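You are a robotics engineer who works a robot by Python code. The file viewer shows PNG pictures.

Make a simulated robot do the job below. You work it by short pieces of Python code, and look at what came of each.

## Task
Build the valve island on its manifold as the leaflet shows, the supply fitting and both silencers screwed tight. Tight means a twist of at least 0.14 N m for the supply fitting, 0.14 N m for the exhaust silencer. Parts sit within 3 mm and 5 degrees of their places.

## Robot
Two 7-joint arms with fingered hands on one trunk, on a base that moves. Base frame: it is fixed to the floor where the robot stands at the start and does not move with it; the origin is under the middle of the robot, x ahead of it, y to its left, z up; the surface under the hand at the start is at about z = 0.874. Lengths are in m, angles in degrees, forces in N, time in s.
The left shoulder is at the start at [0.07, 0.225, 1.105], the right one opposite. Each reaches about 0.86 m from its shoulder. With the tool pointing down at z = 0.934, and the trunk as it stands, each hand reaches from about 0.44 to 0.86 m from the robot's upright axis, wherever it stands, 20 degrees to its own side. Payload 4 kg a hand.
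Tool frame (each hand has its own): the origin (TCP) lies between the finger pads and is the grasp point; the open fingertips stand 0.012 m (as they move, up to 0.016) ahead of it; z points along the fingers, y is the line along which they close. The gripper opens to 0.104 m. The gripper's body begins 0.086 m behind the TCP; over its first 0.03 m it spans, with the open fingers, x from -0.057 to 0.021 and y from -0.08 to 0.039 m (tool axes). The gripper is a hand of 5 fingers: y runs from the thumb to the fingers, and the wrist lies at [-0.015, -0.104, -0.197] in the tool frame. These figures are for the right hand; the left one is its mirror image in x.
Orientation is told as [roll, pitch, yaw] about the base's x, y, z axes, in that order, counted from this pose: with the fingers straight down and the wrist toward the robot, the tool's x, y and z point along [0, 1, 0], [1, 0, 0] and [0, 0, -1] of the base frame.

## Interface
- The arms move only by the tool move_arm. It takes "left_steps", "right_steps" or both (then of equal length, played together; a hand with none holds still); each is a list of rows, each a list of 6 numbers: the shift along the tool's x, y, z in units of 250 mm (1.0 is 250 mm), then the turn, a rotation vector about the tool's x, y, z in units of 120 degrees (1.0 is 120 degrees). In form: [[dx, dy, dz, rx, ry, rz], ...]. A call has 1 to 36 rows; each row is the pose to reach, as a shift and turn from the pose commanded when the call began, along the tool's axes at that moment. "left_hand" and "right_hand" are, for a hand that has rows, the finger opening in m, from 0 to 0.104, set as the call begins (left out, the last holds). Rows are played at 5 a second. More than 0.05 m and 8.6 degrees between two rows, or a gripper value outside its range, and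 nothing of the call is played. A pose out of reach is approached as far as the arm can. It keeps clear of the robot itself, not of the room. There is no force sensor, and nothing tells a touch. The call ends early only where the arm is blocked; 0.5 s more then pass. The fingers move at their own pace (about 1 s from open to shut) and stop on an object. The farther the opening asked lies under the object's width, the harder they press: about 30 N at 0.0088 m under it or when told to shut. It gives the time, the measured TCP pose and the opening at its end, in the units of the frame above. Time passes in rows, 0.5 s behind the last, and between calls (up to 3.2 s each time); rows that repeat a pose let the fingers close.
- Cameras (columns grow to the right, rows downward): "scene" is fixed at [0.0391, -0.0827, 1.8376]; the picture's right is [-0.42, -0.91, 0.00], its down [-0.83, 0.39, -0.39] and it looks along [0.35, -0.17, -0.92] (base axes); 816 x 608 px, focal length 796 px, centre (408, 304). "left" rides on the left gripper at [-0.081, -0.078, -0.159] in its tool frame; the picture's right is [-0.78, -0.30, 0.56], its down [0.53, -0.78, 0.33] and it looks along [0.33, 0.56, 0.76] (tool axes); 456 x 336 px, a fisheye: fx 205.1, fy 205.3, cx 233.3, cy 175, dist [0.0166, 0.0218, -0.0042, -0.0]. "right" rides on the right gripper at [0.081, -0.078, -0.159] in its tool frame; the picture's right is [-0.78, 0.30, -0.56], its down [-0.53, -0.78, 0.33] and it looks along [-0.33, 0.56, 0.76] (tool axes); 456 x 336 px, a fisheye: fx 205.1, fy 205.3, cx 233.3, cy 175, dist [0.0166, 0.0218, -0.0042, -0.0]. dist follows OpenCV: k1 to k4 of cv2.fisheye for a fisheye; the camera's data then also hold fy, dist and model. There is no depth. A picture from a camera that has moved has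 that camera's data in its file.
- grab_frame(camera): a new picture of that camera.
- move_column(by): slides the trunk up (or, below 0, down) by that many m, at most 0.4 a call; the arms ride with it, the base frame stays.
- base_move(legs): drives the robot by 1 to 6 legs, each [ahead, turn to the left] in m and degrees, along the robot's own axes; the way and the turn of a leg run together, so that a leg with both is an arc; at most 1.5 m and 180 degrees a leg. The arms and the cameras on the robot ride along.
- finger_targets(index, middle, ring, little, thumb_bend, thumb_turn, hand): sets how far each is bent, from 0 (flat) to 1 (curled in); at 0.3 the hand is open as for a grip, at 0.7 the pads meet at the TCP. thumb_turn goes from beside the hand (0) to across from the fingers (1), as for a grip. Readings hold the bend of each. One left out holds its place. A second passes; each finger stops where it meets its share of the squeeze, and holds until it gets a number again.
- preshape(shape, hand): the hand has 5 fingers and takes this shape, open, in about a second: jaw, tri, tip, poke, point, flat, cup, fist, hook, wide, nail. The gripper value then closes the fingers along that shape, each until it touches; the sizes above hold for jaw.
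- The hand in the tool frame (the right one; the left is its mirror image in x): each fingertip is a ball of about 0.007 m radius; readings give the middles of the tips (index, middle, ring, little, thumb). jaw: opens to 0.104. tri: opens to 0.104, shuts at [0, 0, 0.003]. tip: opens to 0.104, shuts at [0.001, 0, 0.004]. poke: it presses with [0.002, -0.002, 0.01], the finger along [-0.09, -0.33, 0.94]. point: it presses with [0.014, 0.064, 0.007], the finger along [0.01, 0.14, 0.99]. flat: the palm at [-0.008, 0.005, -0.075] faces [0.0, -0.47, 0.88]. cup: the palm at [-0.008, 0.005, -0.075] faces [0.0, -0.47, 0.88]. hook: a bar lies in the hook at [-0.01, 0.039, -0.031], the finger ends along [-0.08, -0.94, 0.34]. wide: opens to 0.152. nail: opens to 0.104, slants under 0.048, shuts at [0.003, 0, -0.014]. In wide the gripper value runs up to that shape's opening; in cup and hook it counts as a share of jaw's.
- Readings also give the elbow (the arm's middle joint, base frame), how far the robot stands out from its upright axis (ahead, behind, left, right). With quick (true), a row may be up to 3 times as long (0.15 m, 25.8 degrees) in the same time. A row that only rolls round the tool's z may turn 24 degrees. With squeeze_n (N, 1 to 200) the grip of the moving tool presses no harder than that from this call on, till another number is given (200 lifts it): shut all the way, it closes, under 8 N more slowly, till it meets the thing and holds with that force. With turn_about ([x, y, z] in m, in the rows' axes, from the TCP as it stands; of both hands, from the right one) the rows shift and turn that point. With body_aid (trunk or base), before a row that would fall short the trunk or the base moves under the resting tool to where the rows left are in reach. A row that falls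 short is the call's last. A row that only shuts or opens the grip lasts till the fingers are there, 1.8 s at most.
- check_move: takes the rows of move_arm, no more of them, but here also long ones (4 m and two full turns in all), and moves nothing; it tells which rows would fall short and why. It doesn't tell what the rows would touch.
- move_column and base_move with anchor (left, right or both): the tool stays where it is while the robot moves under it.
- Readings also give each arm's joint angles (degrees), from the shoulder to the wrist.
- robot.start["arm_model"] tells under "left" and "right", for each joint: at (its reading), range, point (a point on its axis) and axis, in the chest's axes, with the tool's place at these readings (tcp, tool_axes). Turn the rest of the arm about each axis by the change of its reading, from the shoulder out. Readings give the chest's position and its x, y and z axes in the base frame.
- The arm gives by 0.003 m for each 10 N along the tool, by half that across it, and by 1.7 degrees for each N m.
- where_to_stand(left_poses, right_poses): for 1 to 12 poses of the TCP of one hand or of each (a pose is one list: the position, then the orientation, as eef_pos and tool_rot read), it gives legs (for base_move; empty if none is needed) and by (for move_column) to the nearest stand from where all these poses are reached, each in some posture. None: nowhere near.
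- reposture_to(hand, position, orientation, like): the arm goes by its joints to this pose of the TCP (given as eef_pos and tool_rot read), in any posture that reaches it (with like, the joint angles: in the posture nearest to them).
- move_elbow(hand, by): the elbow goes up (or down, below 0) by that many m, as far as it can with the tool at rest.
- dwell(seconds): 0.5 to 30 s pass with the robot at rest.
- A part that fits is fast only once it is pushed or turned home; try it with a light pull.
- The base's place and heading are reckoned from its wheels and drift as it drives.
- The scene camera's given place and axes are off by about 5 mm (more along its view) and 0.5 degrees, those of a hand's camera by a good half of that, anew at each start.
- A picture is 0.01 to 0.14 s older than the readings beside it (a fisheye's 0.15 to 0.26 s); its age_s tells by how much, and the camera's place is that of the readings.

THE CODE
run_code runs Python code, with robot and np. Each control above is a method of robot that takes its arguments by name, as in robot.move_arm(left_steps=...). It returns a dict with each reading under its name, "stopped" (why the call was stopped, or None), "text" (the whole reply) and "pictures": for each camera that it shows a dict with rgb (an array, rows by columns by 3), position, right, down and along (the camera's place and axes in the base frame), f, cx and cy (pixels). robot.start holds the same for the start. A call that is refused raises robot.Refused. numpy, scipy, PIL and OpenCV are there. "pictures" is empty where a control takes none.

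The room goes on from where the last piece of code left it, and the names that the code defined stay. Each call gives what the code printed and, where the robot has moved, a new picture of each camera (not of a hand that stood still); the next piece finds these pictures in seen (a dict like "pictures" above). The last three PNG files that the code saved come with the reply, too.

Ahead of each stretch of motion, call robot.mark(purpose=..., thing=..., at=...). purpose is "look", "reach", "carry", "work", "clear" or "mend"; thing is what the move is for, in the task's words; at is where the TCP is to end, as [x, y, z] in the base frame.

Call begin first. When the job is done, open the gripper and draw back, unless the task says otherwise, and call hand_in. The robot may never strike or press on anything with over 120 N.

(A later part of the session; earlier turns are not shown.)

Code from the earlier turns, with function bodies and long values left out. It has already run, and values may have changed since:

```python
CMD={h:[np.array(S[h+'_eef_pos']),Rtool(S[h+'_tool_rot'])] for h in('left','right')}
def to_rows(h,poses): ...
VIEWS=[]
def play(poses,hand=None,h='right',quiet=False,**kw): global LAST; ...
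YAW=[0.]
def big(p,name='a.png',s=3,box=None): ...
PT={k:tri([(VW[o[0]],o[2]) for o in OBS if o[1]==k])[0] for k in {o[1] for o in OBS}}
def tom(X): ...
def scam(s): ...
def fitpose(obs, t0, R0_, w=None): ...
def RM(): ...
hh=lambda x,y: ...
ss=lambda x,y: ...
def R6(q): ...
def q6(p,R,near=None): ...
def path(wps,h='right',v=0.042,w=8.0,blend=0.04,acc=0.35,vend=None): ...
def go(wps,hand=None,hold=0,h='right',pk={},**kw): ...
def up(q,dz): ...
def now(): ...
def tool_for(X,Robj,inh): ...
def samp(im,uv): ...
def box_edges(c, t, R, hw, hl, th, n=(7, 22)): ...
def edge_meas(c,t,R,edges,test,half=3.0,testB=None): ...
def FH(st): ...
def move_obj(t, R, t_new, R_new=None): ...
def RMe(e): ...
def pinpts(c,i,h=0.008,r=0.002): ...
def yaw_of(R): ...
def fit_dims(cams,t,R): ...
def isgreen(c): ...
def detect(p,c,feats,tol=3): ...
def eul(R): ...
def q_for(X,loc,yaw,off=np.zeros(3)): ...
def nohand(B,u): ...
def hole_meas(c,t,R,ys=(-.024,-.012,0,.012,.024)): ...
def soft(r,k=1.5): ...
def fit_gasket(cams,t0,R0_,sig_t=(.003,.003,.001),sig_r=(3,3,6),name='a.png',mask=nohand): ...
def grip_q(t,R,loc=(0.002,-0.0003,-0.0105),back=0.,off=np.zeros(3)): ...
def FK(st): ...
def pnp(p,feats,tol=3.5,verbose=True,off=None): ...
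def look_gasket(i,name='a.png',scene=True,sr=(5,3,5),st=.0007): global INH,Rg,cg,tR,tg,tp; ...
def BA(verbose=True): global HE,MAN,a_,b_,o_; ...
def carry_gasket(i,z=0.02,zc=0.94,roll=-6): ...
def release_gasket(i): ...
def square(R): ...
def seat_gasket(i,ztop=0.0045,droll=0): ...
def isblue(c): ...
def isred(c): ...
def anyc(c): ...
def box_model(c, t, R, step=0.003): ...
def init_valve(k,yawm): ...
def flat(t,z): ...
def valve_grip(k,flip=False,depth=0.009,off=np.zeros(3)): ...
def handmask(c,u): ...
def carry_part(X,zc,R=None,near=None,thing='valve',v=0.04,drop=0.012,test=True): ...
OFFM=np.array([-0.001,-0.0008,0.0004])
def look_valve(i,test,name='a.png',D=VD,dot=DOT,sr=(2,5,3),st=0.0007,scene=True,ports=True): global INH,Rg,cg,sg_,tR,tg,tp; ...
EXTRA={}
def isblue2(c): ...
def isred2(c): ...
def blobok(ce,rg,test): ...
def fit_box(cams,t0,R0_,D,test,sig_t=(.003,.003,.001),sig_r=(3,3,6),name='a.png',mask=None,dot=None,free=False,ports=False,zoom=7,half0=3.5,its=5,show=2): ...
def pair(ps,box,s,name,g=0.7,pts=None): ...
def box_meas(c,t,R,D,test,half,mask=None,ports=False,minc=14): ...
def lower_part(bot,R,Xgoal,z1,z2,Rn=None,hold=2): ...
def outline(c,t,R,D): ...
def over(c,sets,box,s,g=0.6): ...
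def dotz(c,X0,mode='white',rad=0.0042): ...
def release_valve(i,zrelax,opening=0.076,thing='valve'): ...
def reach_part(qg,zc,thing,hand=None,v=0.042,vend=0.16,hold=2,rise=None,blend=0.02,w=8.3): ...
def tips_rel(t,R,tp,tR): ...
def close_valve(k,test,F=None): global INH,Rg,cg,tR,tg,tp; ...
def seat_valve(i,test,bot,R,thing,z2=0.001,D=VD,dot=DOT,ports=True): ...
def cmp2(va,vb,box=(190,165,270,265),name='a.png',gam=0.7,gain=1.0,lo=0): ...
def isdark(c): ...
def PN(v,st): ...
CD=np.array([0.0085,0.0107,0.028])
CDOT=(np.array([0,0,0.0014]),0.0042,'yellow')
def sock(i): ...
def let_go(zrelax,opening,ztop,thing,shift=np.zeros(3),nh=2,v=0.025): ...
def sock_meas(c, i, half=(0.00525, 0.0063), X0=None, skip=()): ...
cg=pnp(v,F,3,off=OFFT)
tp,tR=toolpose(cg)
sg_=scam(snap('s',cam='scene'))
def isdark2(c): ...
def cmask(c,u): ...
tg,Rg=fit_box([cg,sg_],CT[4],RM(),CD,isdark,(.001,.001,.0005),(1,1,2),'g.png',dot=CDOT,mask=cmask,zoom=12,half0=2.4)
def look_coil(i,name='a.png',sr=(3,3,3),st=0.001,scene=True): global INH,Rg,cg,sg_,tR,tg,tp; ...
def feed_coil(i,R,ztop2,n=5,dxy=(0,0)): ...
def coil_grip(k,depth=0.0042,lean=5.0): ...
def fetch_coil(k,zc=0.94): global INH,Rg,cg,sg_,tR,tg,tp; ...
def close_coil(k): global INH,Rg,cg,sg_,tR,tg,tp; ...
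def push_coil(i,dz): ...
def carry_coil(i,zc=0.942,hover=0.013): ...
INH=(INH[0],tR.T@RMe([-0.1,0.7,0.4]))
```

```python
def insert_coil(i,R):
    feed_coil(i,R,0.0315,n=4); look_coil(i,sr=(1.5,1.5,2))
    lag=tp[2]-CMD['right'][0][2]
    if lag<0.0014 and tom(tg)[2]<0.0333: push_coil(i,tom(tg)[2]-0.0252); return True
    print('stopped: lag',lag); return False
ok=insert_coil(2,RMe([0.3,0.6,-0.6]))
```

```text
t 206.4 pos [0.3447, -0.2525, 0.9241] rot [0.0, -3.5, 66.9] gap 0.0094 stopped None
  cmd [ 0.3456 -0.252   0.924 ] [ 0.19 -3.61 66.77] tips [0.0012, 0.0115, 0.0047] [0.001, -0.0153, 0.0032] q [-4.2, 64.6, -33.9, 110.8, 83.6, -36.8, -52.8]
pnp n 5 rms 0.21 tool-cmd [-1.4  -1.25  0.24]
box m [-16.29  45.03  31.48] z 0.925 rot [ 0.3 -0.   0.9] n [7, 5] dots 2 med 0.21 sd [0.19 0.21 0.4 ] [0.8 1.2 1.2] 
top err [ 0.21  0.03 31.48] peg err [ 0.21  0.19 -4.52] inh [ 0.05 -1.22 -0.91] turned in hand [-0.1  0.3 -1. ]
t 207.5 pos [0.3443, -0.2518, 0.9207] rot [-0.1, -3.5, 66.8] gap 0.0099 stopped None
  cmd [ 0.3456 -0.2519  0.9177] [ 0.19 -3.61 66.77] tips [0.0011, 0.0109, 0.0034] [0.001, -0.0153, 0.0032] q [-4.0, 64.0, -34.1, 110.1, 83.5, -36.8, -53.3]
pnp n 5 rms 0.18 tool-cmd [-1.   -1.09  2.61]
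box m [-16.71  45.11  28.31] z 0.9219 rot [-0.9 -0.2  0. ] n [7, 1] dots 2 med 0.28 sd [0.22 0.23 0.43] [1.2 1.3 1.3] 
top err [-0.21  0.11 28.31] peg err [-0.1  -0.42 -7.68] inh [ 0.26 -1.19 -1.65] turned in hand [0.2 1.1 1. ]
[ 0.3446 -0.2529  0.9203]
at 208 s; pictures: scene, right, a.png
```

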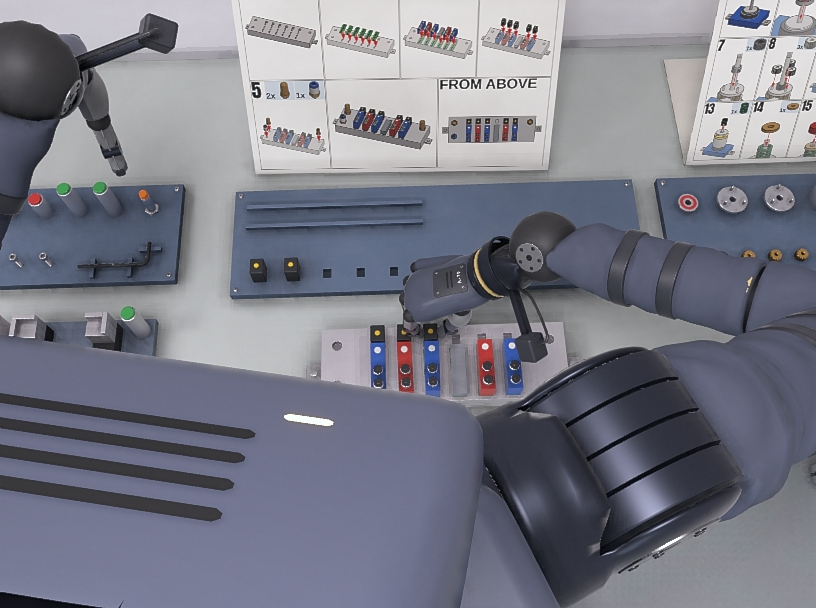

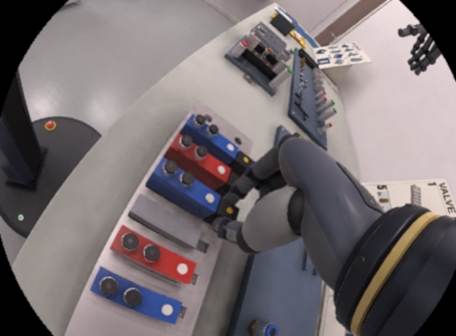

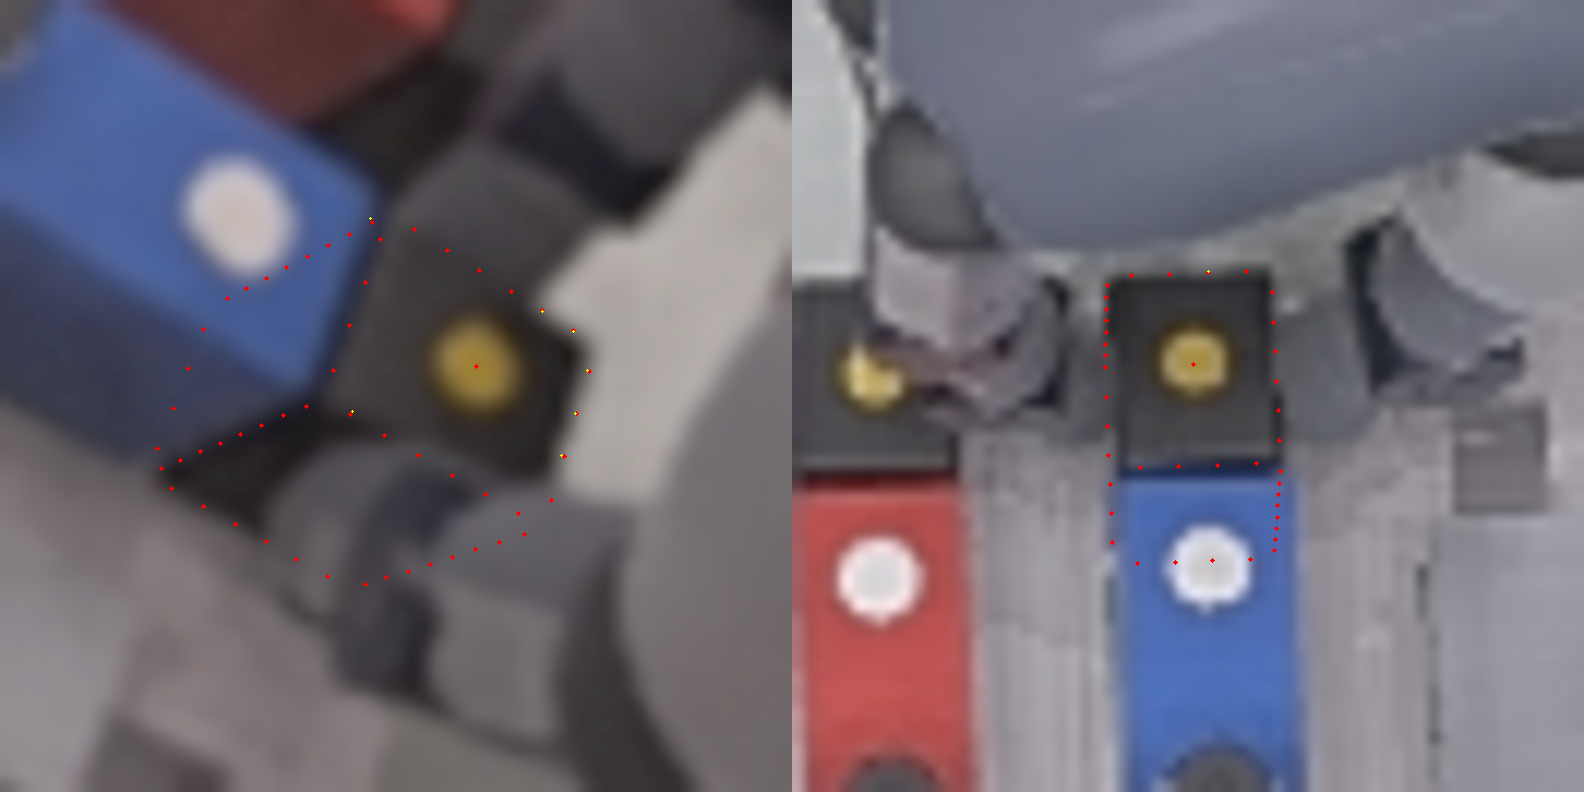

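```python
let_go(0.9203,0.0205,0.942,'coil',shift=RM()@[0.001,0,0])
fetch_coil(1)
r=close_coil(1)
for i in (0,1,2): t_,R_=fit_box([sg_,cg] if i<1 else [sg_],sock(i)+[0,0,0.028],RM(),CD,isdark2,(.002,.002,.0005),(1,1,3),None,dot=CDOT,mask=cmask,zoom=12,half0=2.4)
for i in (4,5):
    qT=tool_for(sock(i)+[0,0,0.028]-OFFM,RM(),INH)
    print(robot.check_move(right_steps=to_rows('right',[(x[:3],R6(x)) for x in [up(now(),0.04),up(qT,0.02),qT]]))['text'][:200])
big(VIEWS[-1],'b.png',3)
```

```text
t 208.8 pos [0.3448, -0.2521, 0.9432] rot [-0.1, -3.4, 66.8] gap 0.0188 stopped None
  cmd [ 0.3452 -0.2528  0.942 ] [ 0.19 -3.61 66.77] tips [-0.0002, 0.0185, 0.0042] [0.0, -0.0184, 0.0032] q [-4.5, 67.2, -32.7, 113.9, 83.7, -36.8, -50.1]
t 211.6 pos [0.513, -0.1323, 0.9028] rot [-0.3, -4.9, 66.6] gap 0.0238 stopped None
  cmd [ 0.514  -0.1321  0.9032] [ 0.   -5.   66.58] tips [0.0, 0.0199, 0.0049] [-0.0003, -0.0209, 0.0036] q [25.8, 32.4, -43.2, 81.9, 71.2, -51.5, -49.1]
pnp n 1 rms 0.07 tool-cmd [-1.11  0.25  0.57]
[[-21.3   0.1  -4.4]
 [ 19.5   0.5  -6.5]]
t 212.9 pos [0.5129, -0.1324, 0.9028] rot [-0.3, -4.9, 66.6] gap 0.0119 stopped None
  cmd [ 0.514  -0.1321  0.9032] [ 0.   -5.   66.58] tips [0.002, 0.0118, 0.0032] [-0.0001, -0.0163, 0.0033] q [25.8, 32.4, -43.2, 81.9, 71.2, -51.5, -49.1]
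no features
box m [-194.44  151.65   11.9 ] z 0.9055 rot [-0.7 -0.2  1.6] n [10, 20] dots 2 med 0.39 sd [0.18 0.21 0.37] [0.5 0.6 0.8] 
[ 0.1535 -1.2021 -1.5076] [[-13.4  -1.4  -3.6]
 [ 14.6  -0.   -6.1]]
box m [-82.6   45.1   28.32] z 0.9219 rot [-0.1  0.7 -0.5] n [18, 22] dots 2 med 0.31 sd [0.08 0.09 0.27] [0.5 0.3 0.5] 
box m [-49.56  45.46  28.02] z 0.9216 rot [ 0.  -0.2 -2. ] n [12] dots 1 med 0.1 sd [0.15 0.27 0.5 ] [1.  0.9 1.3] 
box m [-16.37  45.39  28.02] z 0.9216 rot [-0.2 -0.   1.1] n [16] dots 1 med 0.29 sd [0.16 0.27 0.5 ] [1.  0.6 1.3] 
every row is in reach
right fingertips at the last pose, as now bent (base frame): [[0.322, -0.301, 0.917], [0.322, -0.324, 0.972], [0.336, -0.334, 0.98], [0.345, -0.34, 0.986], [0.313, -0.326, 0.916]
every row is in reach
right fingertips at the last pose, as now bent (base frame): [[0.309, -0.331, 0.917], [0.309, -0.354, 0.972], [0.322, -0.365, 0.98], [0.332, -0.371, 0.986], [0.3, -0.357, 0.916]]
at 213 s; pictures: scene, right, g.png, b.png
```

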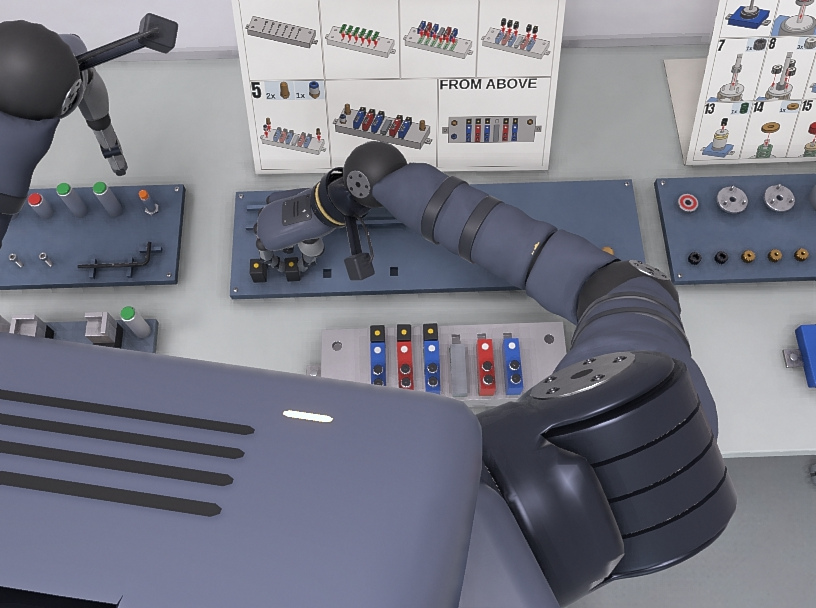

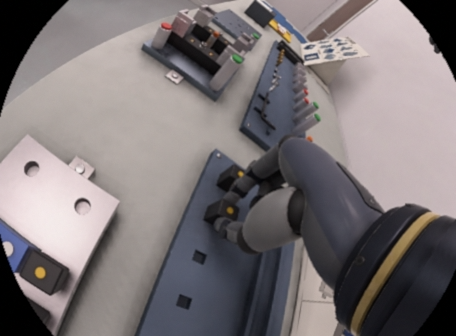

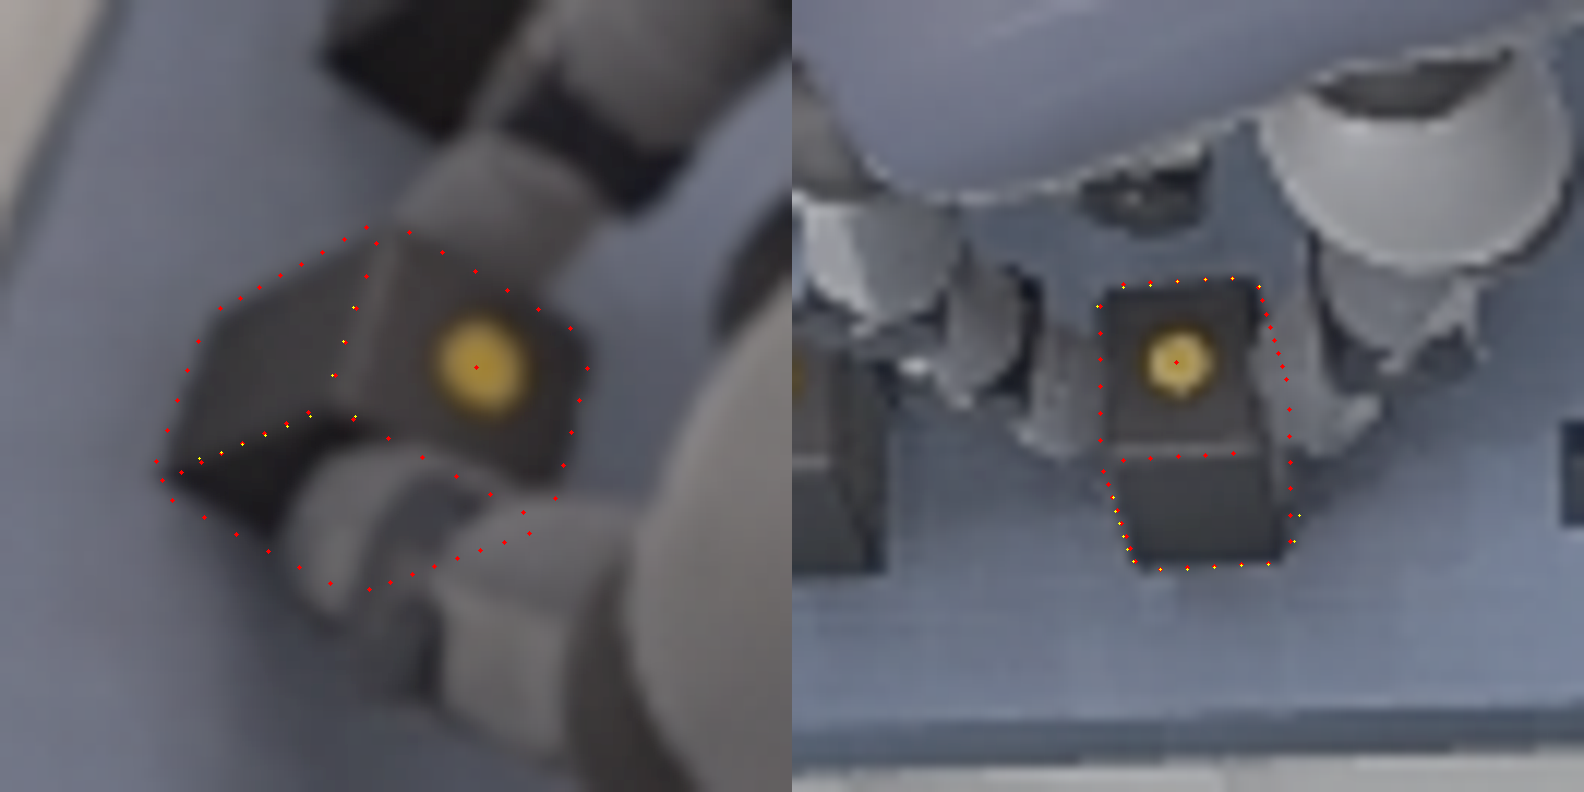

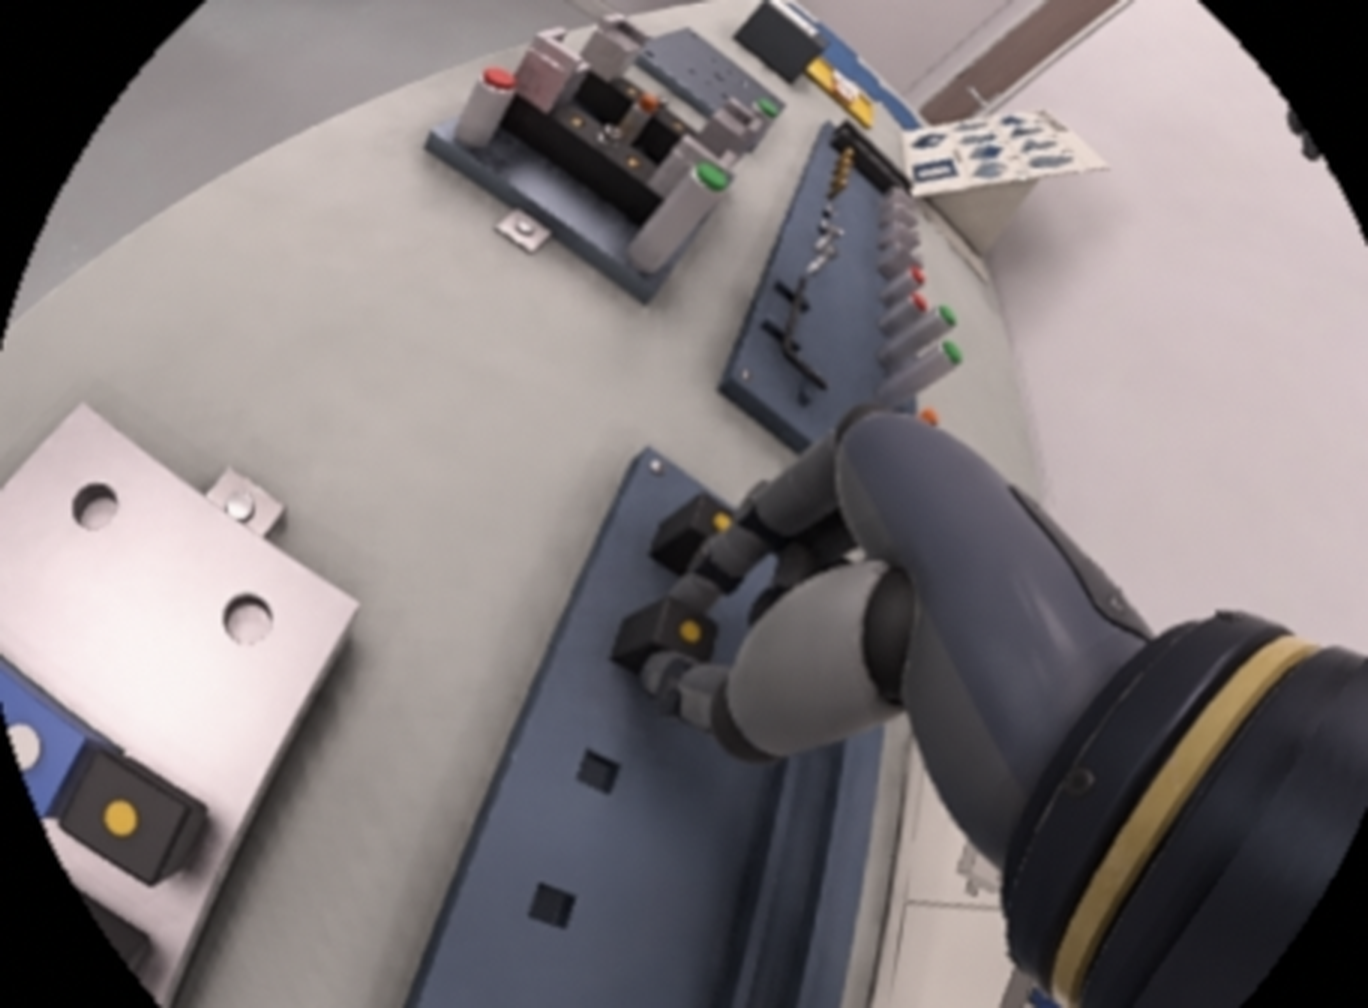

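```python
INH=(INH[0]+[0,0,0.0003],tR.T@RMe([-0.3,0.2,0.3]))
carry_coil(4); look_coil(4,sr=(1.5,1.5,2)); cmp2([v for v in VIEWS if v['tag']=='g'][-1],VIEWS[-1],(190,175,270,245),'c.png',gam=0.8,gain=1.8)
```

```text
[[-196.0, 153.0, 12.0], [-196.0, 153.0, 16.0], [-196.0, 153.0, 22.0], [-196.0, 153.0, 35.0], [-177.0, 148.0, 48.0], [-145.0, 139.0, 48.0], [-112.0, 131.0, 48.0], [-80.0, 122.0, 48.0], [-47.0, 114.0, 48.0], [-15.0, 105.0, 48.0], [17.0, 97.0, 48.0], [39.0, 83.0, 47.0], [45.0, 64.0, 45.0], [47.0, 51.0, 43.0], [47.0, 46.0, 39.0], [47.0, 46.0, 39.0], [47.0, 46.0, 39.0]]
t 216.5 pos [0.3184, -0.3127, 0.9336] rot [-0.3, -4.8, 66.6] gap 0.012 stopped None
  cmd [ 0.3191 -0.3128  0.9331] [-0.48 -4.63 66.45] tips [0.0034, 0.0109, 0.0041] [0.0004, -0.0156, 0.0027] q [-20.2, 74.5, -22.5, 109.5, 106.3, -31.1, -74.3]
pnp n 5 rms 0.27 tool-cmd [-1.89 -1.25  0.12]
box m [49.82 43.62 40.58] z 0.9341 rot [0.5 1.  1.2] n [10, 10] dots 2 med 0.44 sd [0.14 0.16 0.32] [1.  0.8 1. ] 
top err [ 0.32 -1.38 40.58] peg err [-0.3  -1.09  4.59] inh [ 0.9  -0.77 -1.04] turned in hand [-1.1 -0.3 -1.1]
at 217 s; pictures: scene, right, a.png, c.png
```

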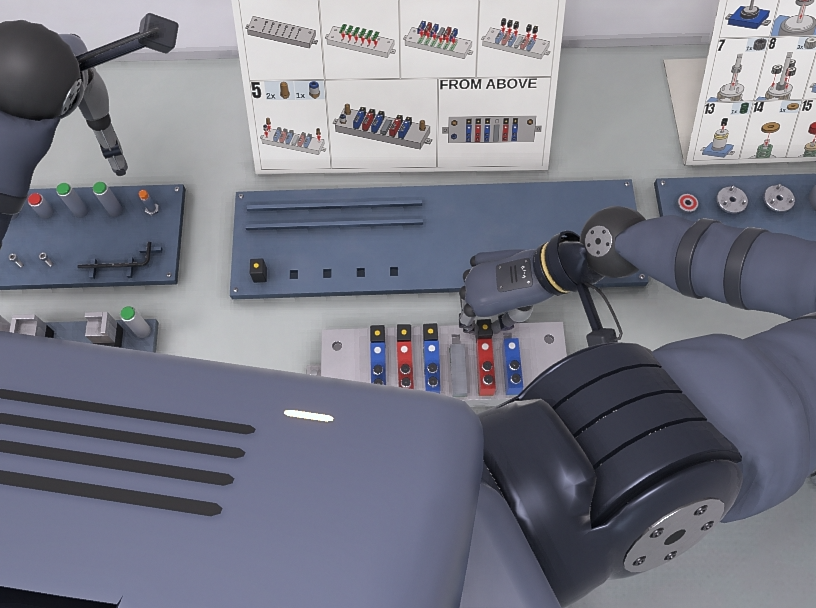

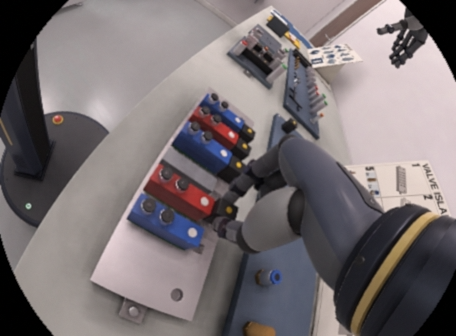

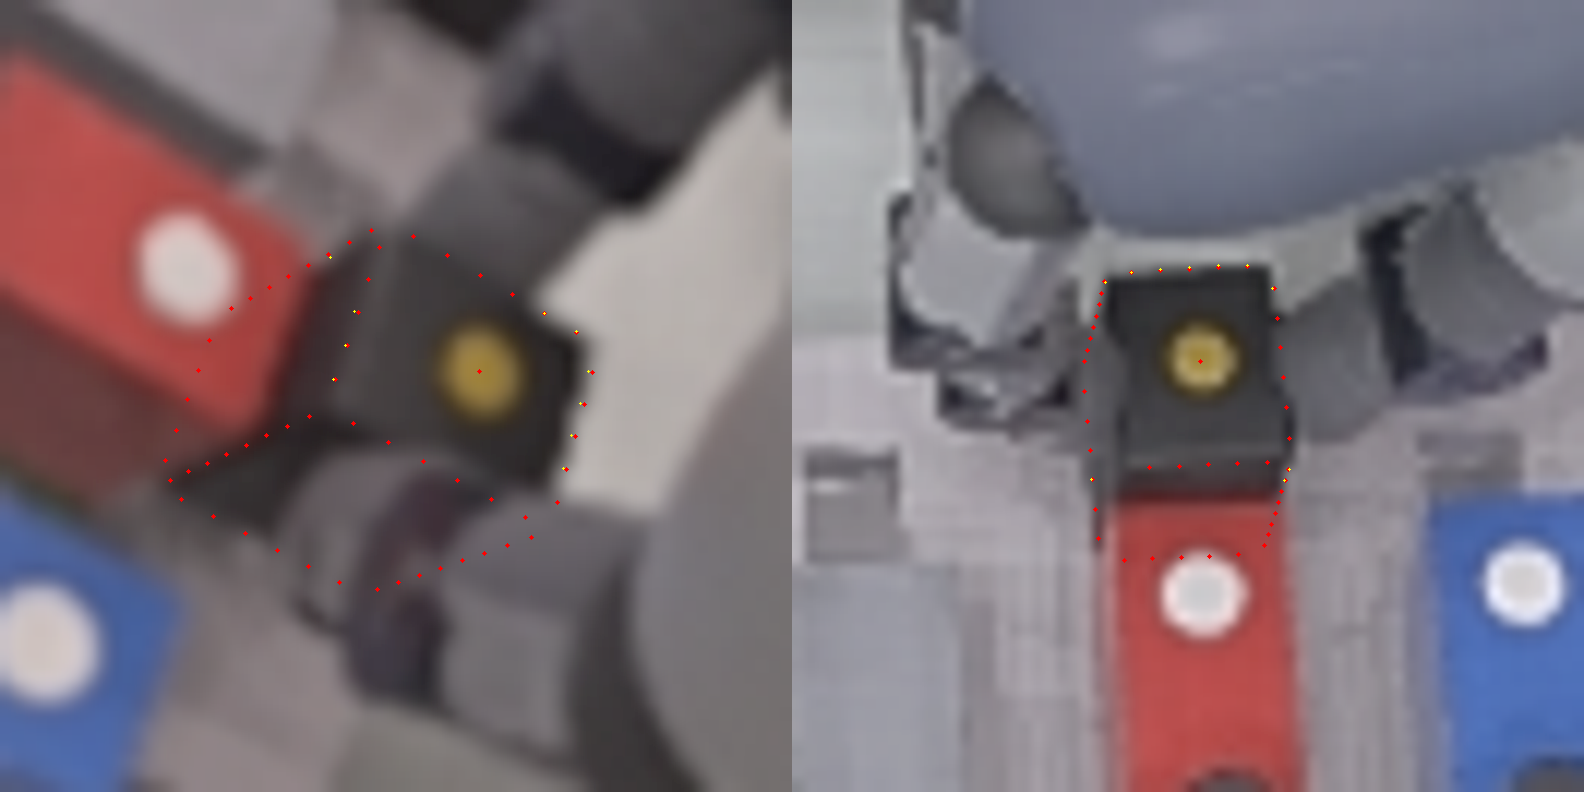

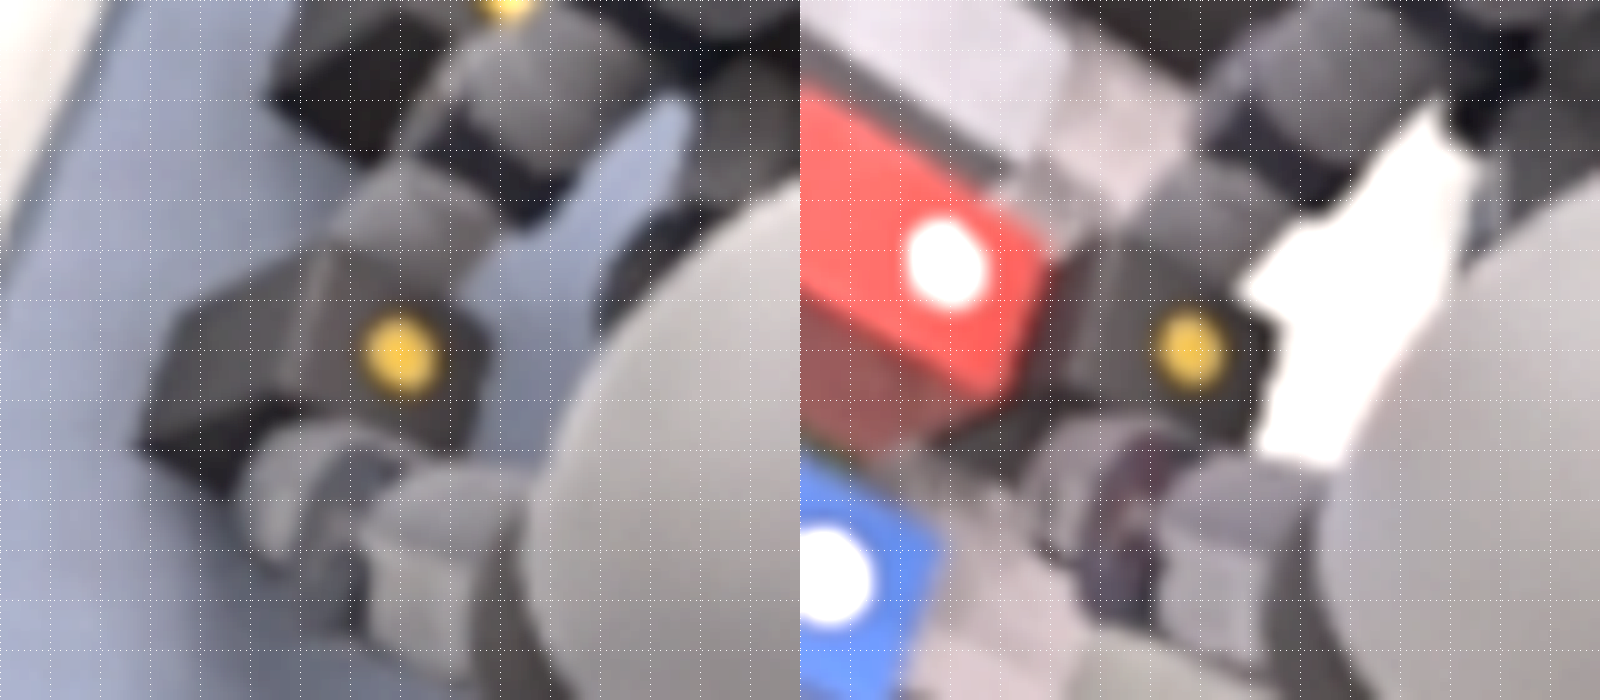

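```python
feed_coil(4,RMe([0.5,0.6,1.0]),0.0373,n=1,dxy=(0.0002,-0.0003)); look_coil(4,sr=(1.5,1.5,2))
```

```text
t 217.2 pos [0.3196, -0.3138, 0.9294] rot [0.1, -4.2, 65.5] gap 0.011 stopped None
  cmd [ 0.3202 -0.3132  0.9297] [ 0.01 -4.02 65.41] tips [0.0006, 0.0122, 0.0044] [0.0047, -0.0151, 0.0034] q [-19.1, 74.0, -23.3, 109.0, 104.9, -31.2, -72.2]
pnp n 5 rms 0.14 tool-cmd [-1.2 -1.4  0.5]
box m [50.05 44.64 38.19] z 0.9318 rot [-0.3  0.4 -4.1] n [9, 12] dots 2 med 0.63 sd [0.15 0.17 0.34] [1.  0.7 1.1] 
top err [ 0.55 -0.36 38.19] peg err [ 0.26 -0.55  2.19] inh [ 1.68 -1.2  -1.61] turned in hand [ 0.1 -0.1  4.4]
at 217 s; pictures: scene, right, a.png
```

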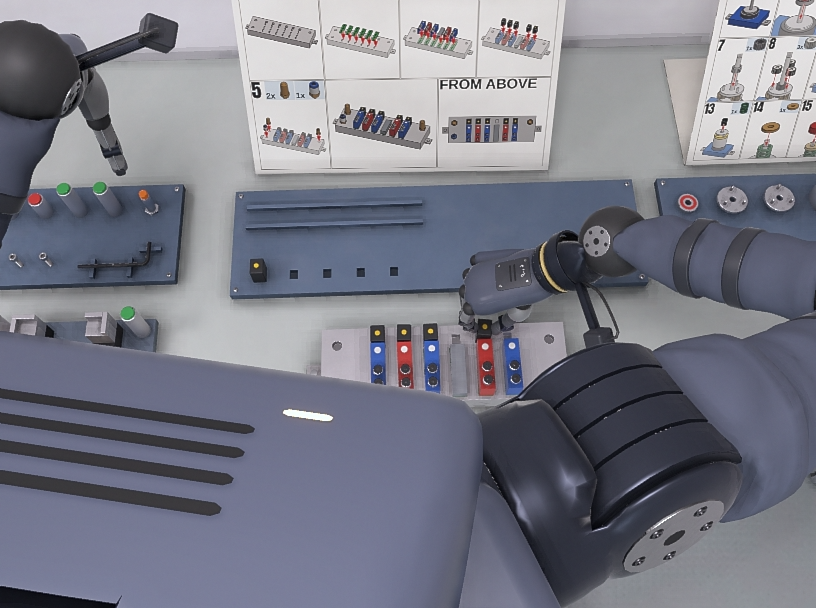

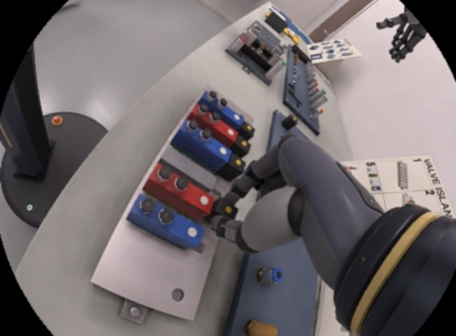

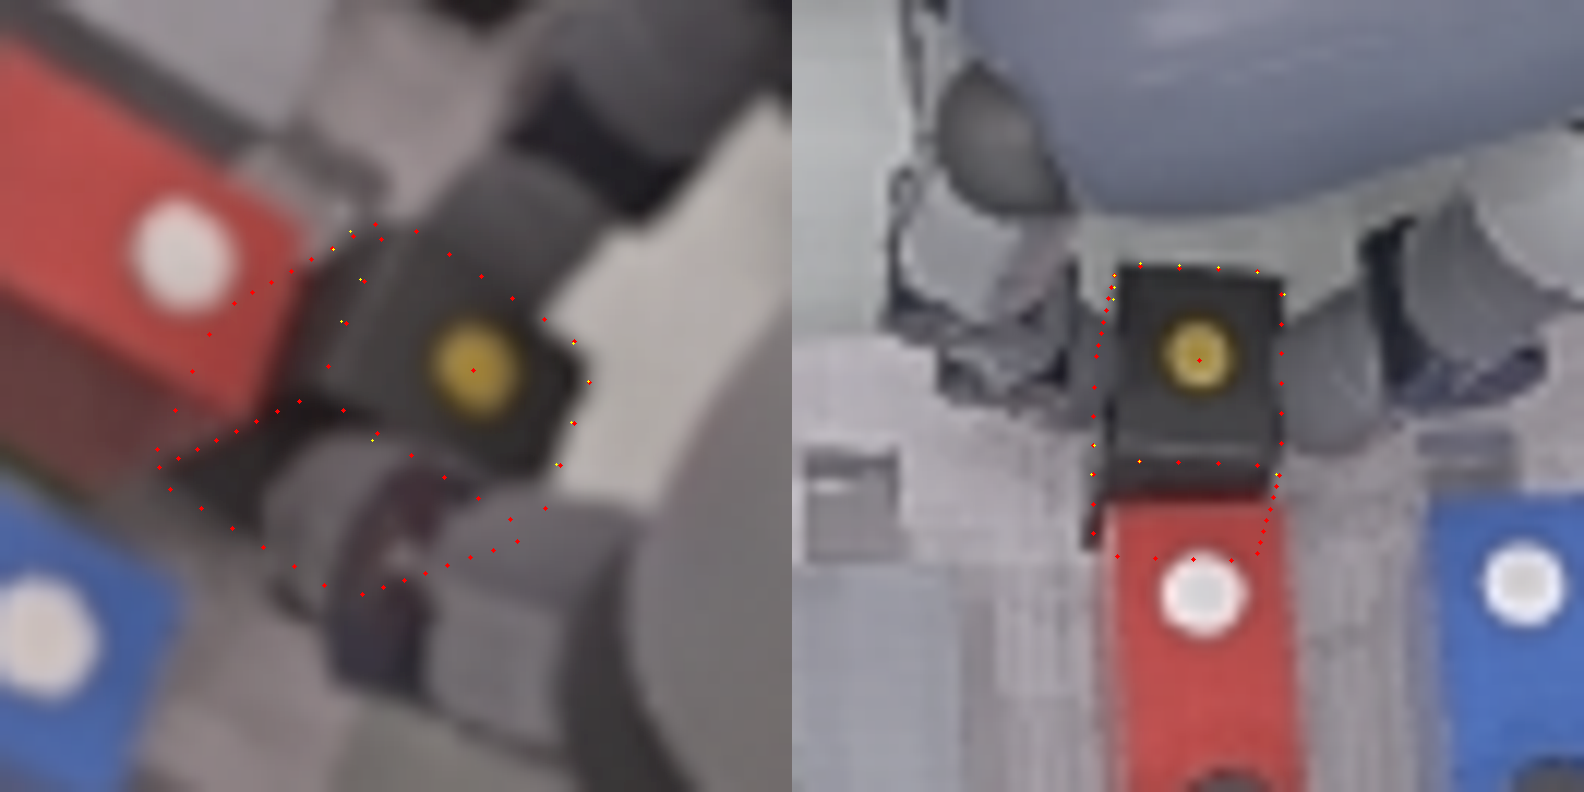

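```python
tg,Rg=fit_box([cg,sg_],tg,RMe([0,0.6,-5.5]),CD,isdark2,(.0015,.0015,.001),(2,2,4),'a.png',dot=CDOT,mask=cmask,zoom=12,half0=2.6)
print(tom(tg+Rg@[0,0,-0.036])*1000)
vs=[v for v in VIEWS if v['tag']=='c']; cmp2(vs[-2],vs[-1],(190,175,270,245),'c.png',gam=0.8,gain=1.8)
```

```text
box m [49.91 44.61 38.3 ] z 0.9319 rot [-0.8 -0.  -6.8] n [9, 10] dots 2 med 0.27 sd [0.17 0.19 0.35] [1.1 0.7 1.1] 
[49.8709 44.096   2.3007]
at 217 s; pictures: a.png, c.png
```

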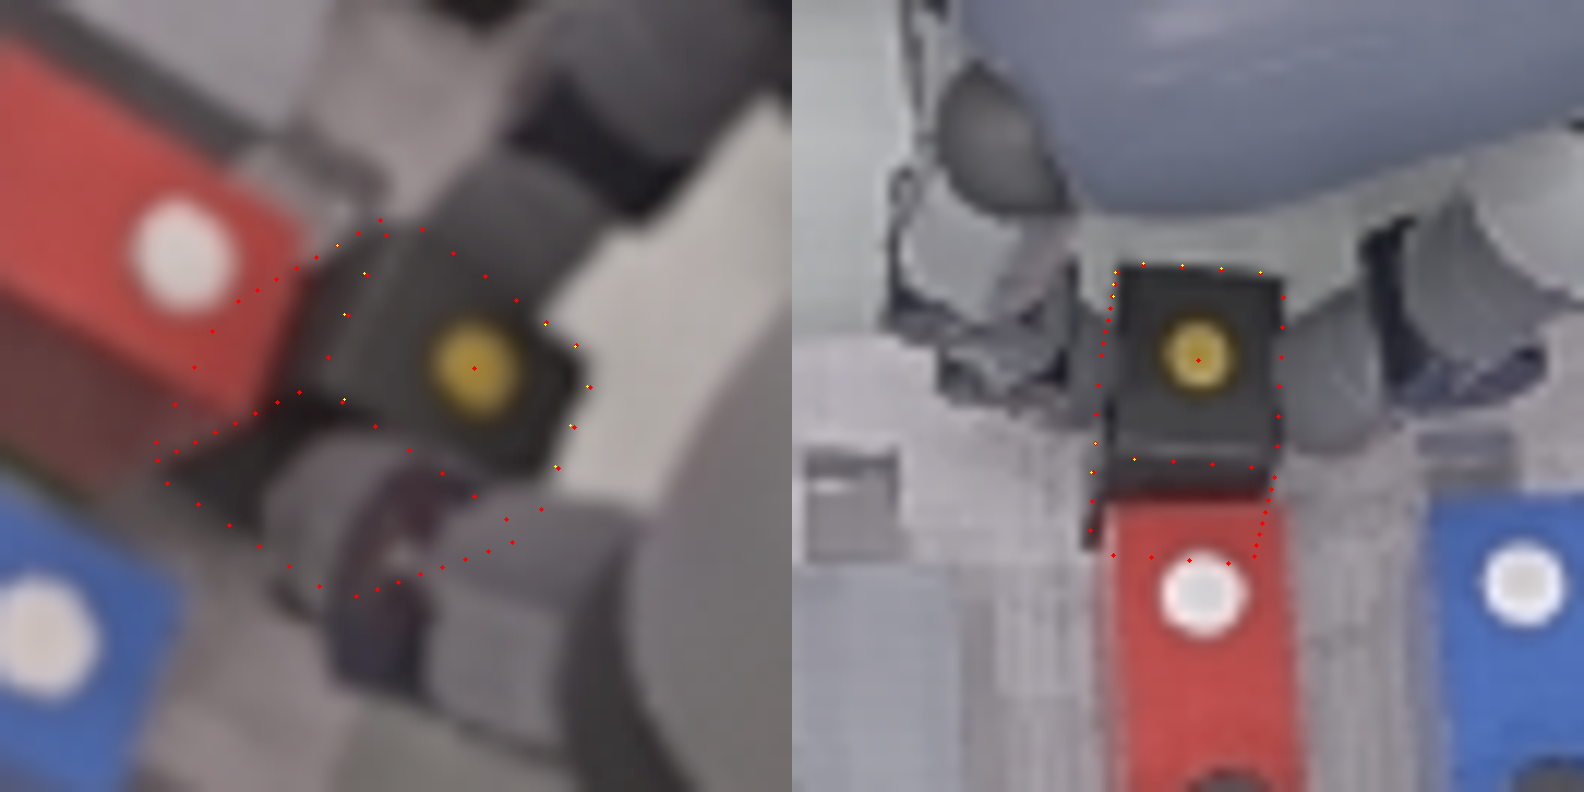

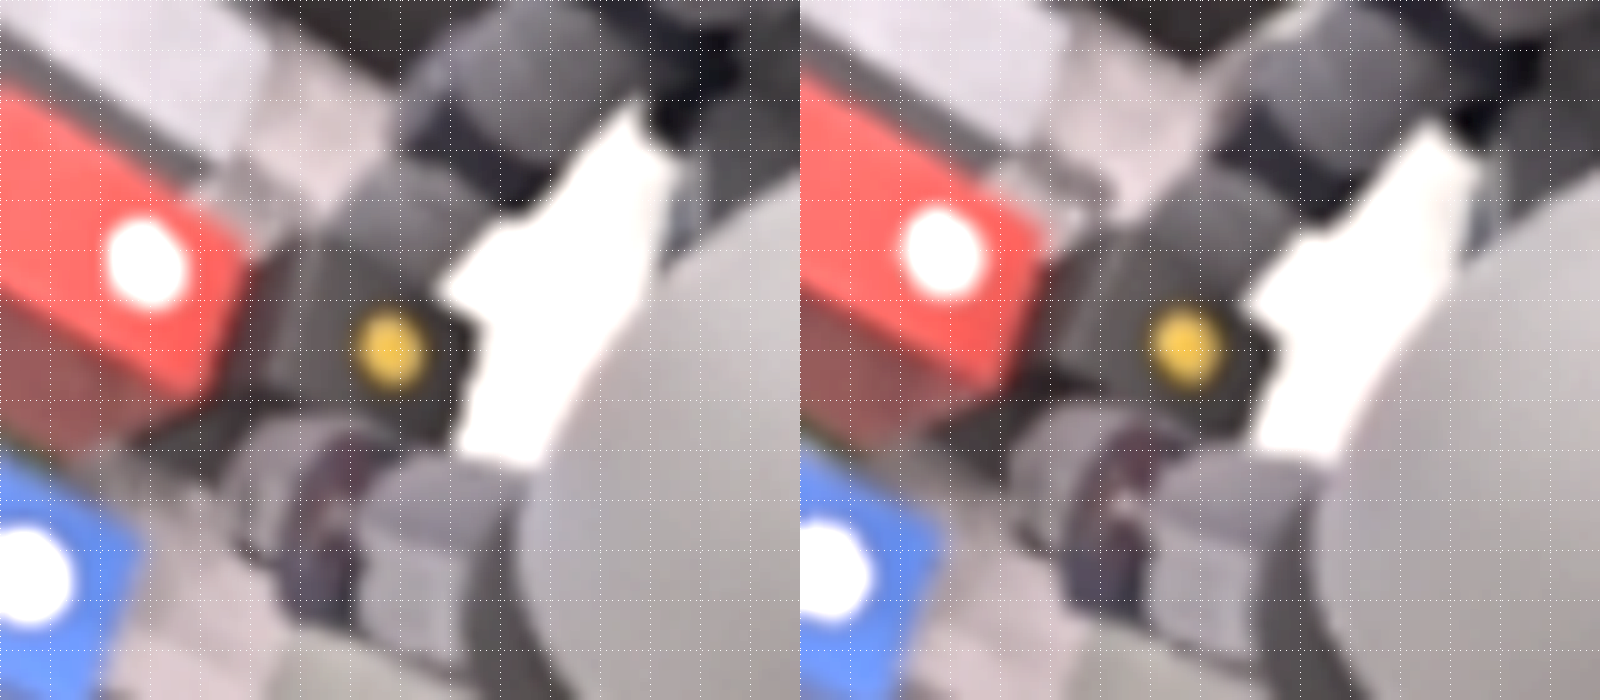

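```python
INH=(tR.T@(tg-tp),tR.T@Rg)
qa=move_obj(tg,RMe([0.2,0.3,-6.3]),sock(4)+RM()@[0.0001,0,0.0378],RM())
robot.mark(purpose='mend',thing='coil',at=list(map(float,qa[:3])))
r=play([(qa[:3],R6(qa))]*2); YAW[0]=qa[3]; look_coil(4,sr=(1.5,1.5,5))
vs=[v for v in VIEWS if v['tag']=='c']; cmp2(vs[-2],vs[-1],(190,175,270,245),'c.png',gam=0.8,gain=1.8)
```

```text
t 217.8 pos [0.3191, -0.3126, 0.9303] rot [0.1, -3.9, 71.9] gap 0.0109 stopped None
  cmd [ 0.3204 -0.3127  0.9292] [ 0.24 -3.74 71.7 ] tips [0.0006, 0.0122, 0.0044] [0.0028, -0.0148, 0.0031] q [-15.8, 72.1, -24.0, 107.3, 104.9, -38.2, -77.0]
pnp n 2 rms 0.6 tool-cmd [-1.18 -1.11  0.44]
box m [48.95 45.22 37.51] z 0.9311 rot [-0.6 -0.9 -0.6] n [13, 10] dots 2 med 0.51 sd [0.15 0.16 0.32] [0.7 0.7 1.1] 
top err [-0.55  0.22 37.51] peg err [-0.01 -0.18  1.51] inh [ 1.16 -0.79 -1.47] turned in hand [ 0.5 -0.   0.1]
at 218 s; pictures: scene, right, a.png, c.png
```

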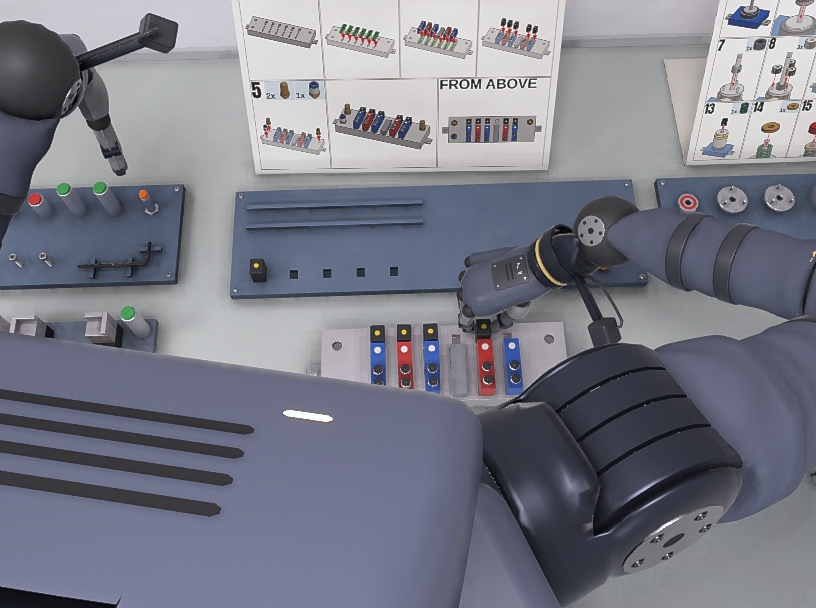

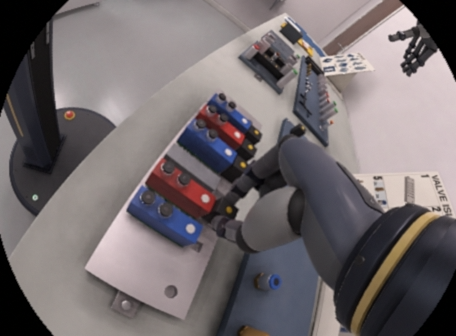

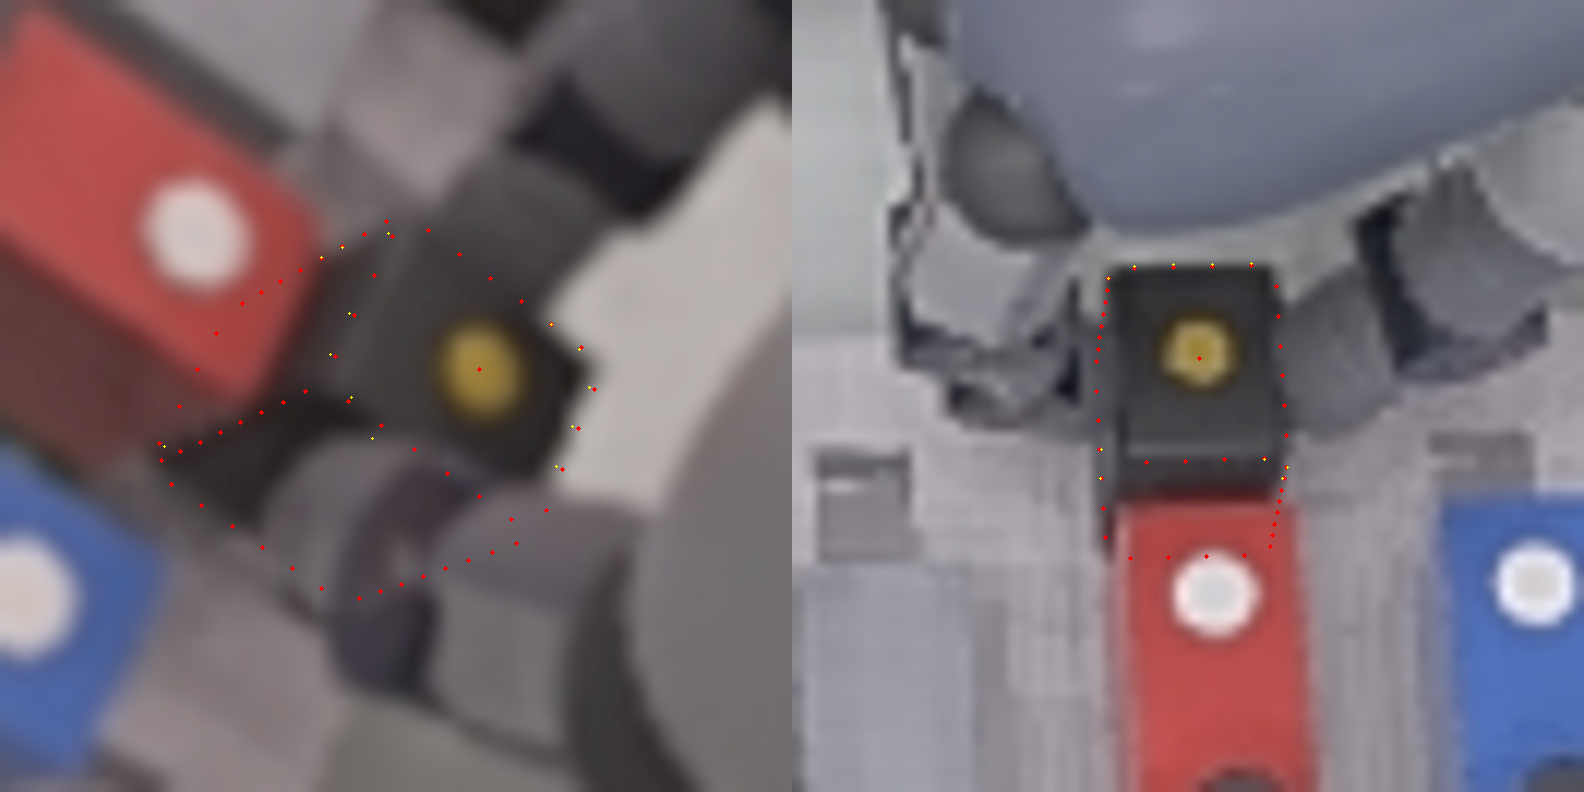

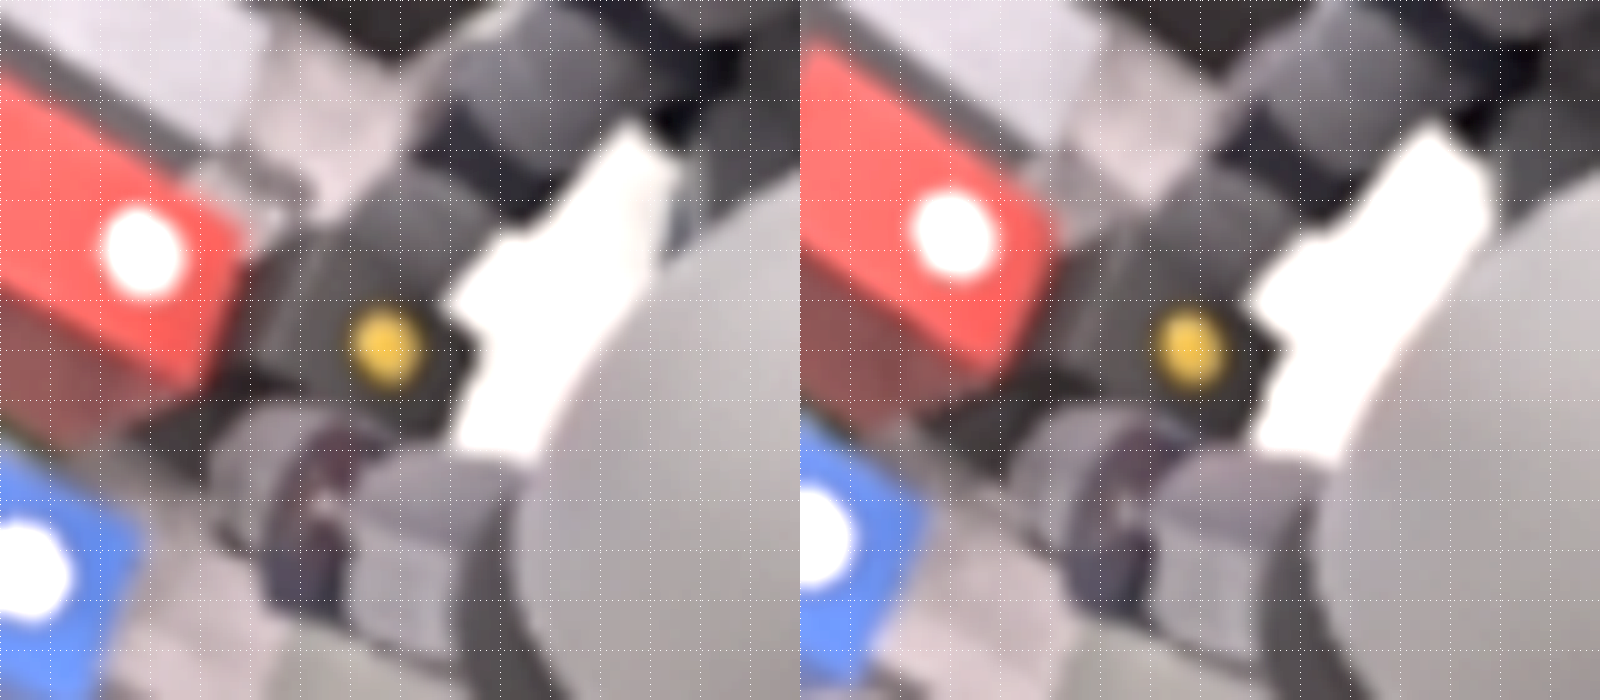

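```python
robot.mark(purpose='carry',thing='coil',at=list(map(float,now()[:3]-[0,0,0.009])))
tg=tg+RM()@[0.0003,0,0]
ok=insert_coil(4,RMe([-0.2,-0.3,-0.6]))
```

```text
t 219.1 pos [0.3217, -0.313, 0.9283] rot [-0.1, -3.9, 72.4] gap 0.0112 stopped None
  cmd [ 0.3201 -0.3128  0.9232] [ 0.01 -4.01 72.31] tips [0.0006, 0.0122, 0.0044] [0.0024, -0.0146, 0.0034] q [-15.1, 71.3, -24.2, 106.5, 104.6, -39.0, -77.7]
pnp n 5 rms 0.23 tool-cmd [-0.42 -1.23  3.9 ]
box m [48.58 46.42 35.46] z 0.929 rot [-3.  -1.7 -0.1] n [12, 4] dots 2 med 0.57 sd [0.15 0.16 0.31] [0.7 0.8 0.8] 
top err [-0.92  1.42 35.46] peg err [ 0.12 -0.46 -0.48] inh [ 0.42 -0.43 -1.93] turned in hand [0.5 2.5 0.2]
stopped: lag 0.003900073551918015
at 219 s; pictures: scene, a.png
```

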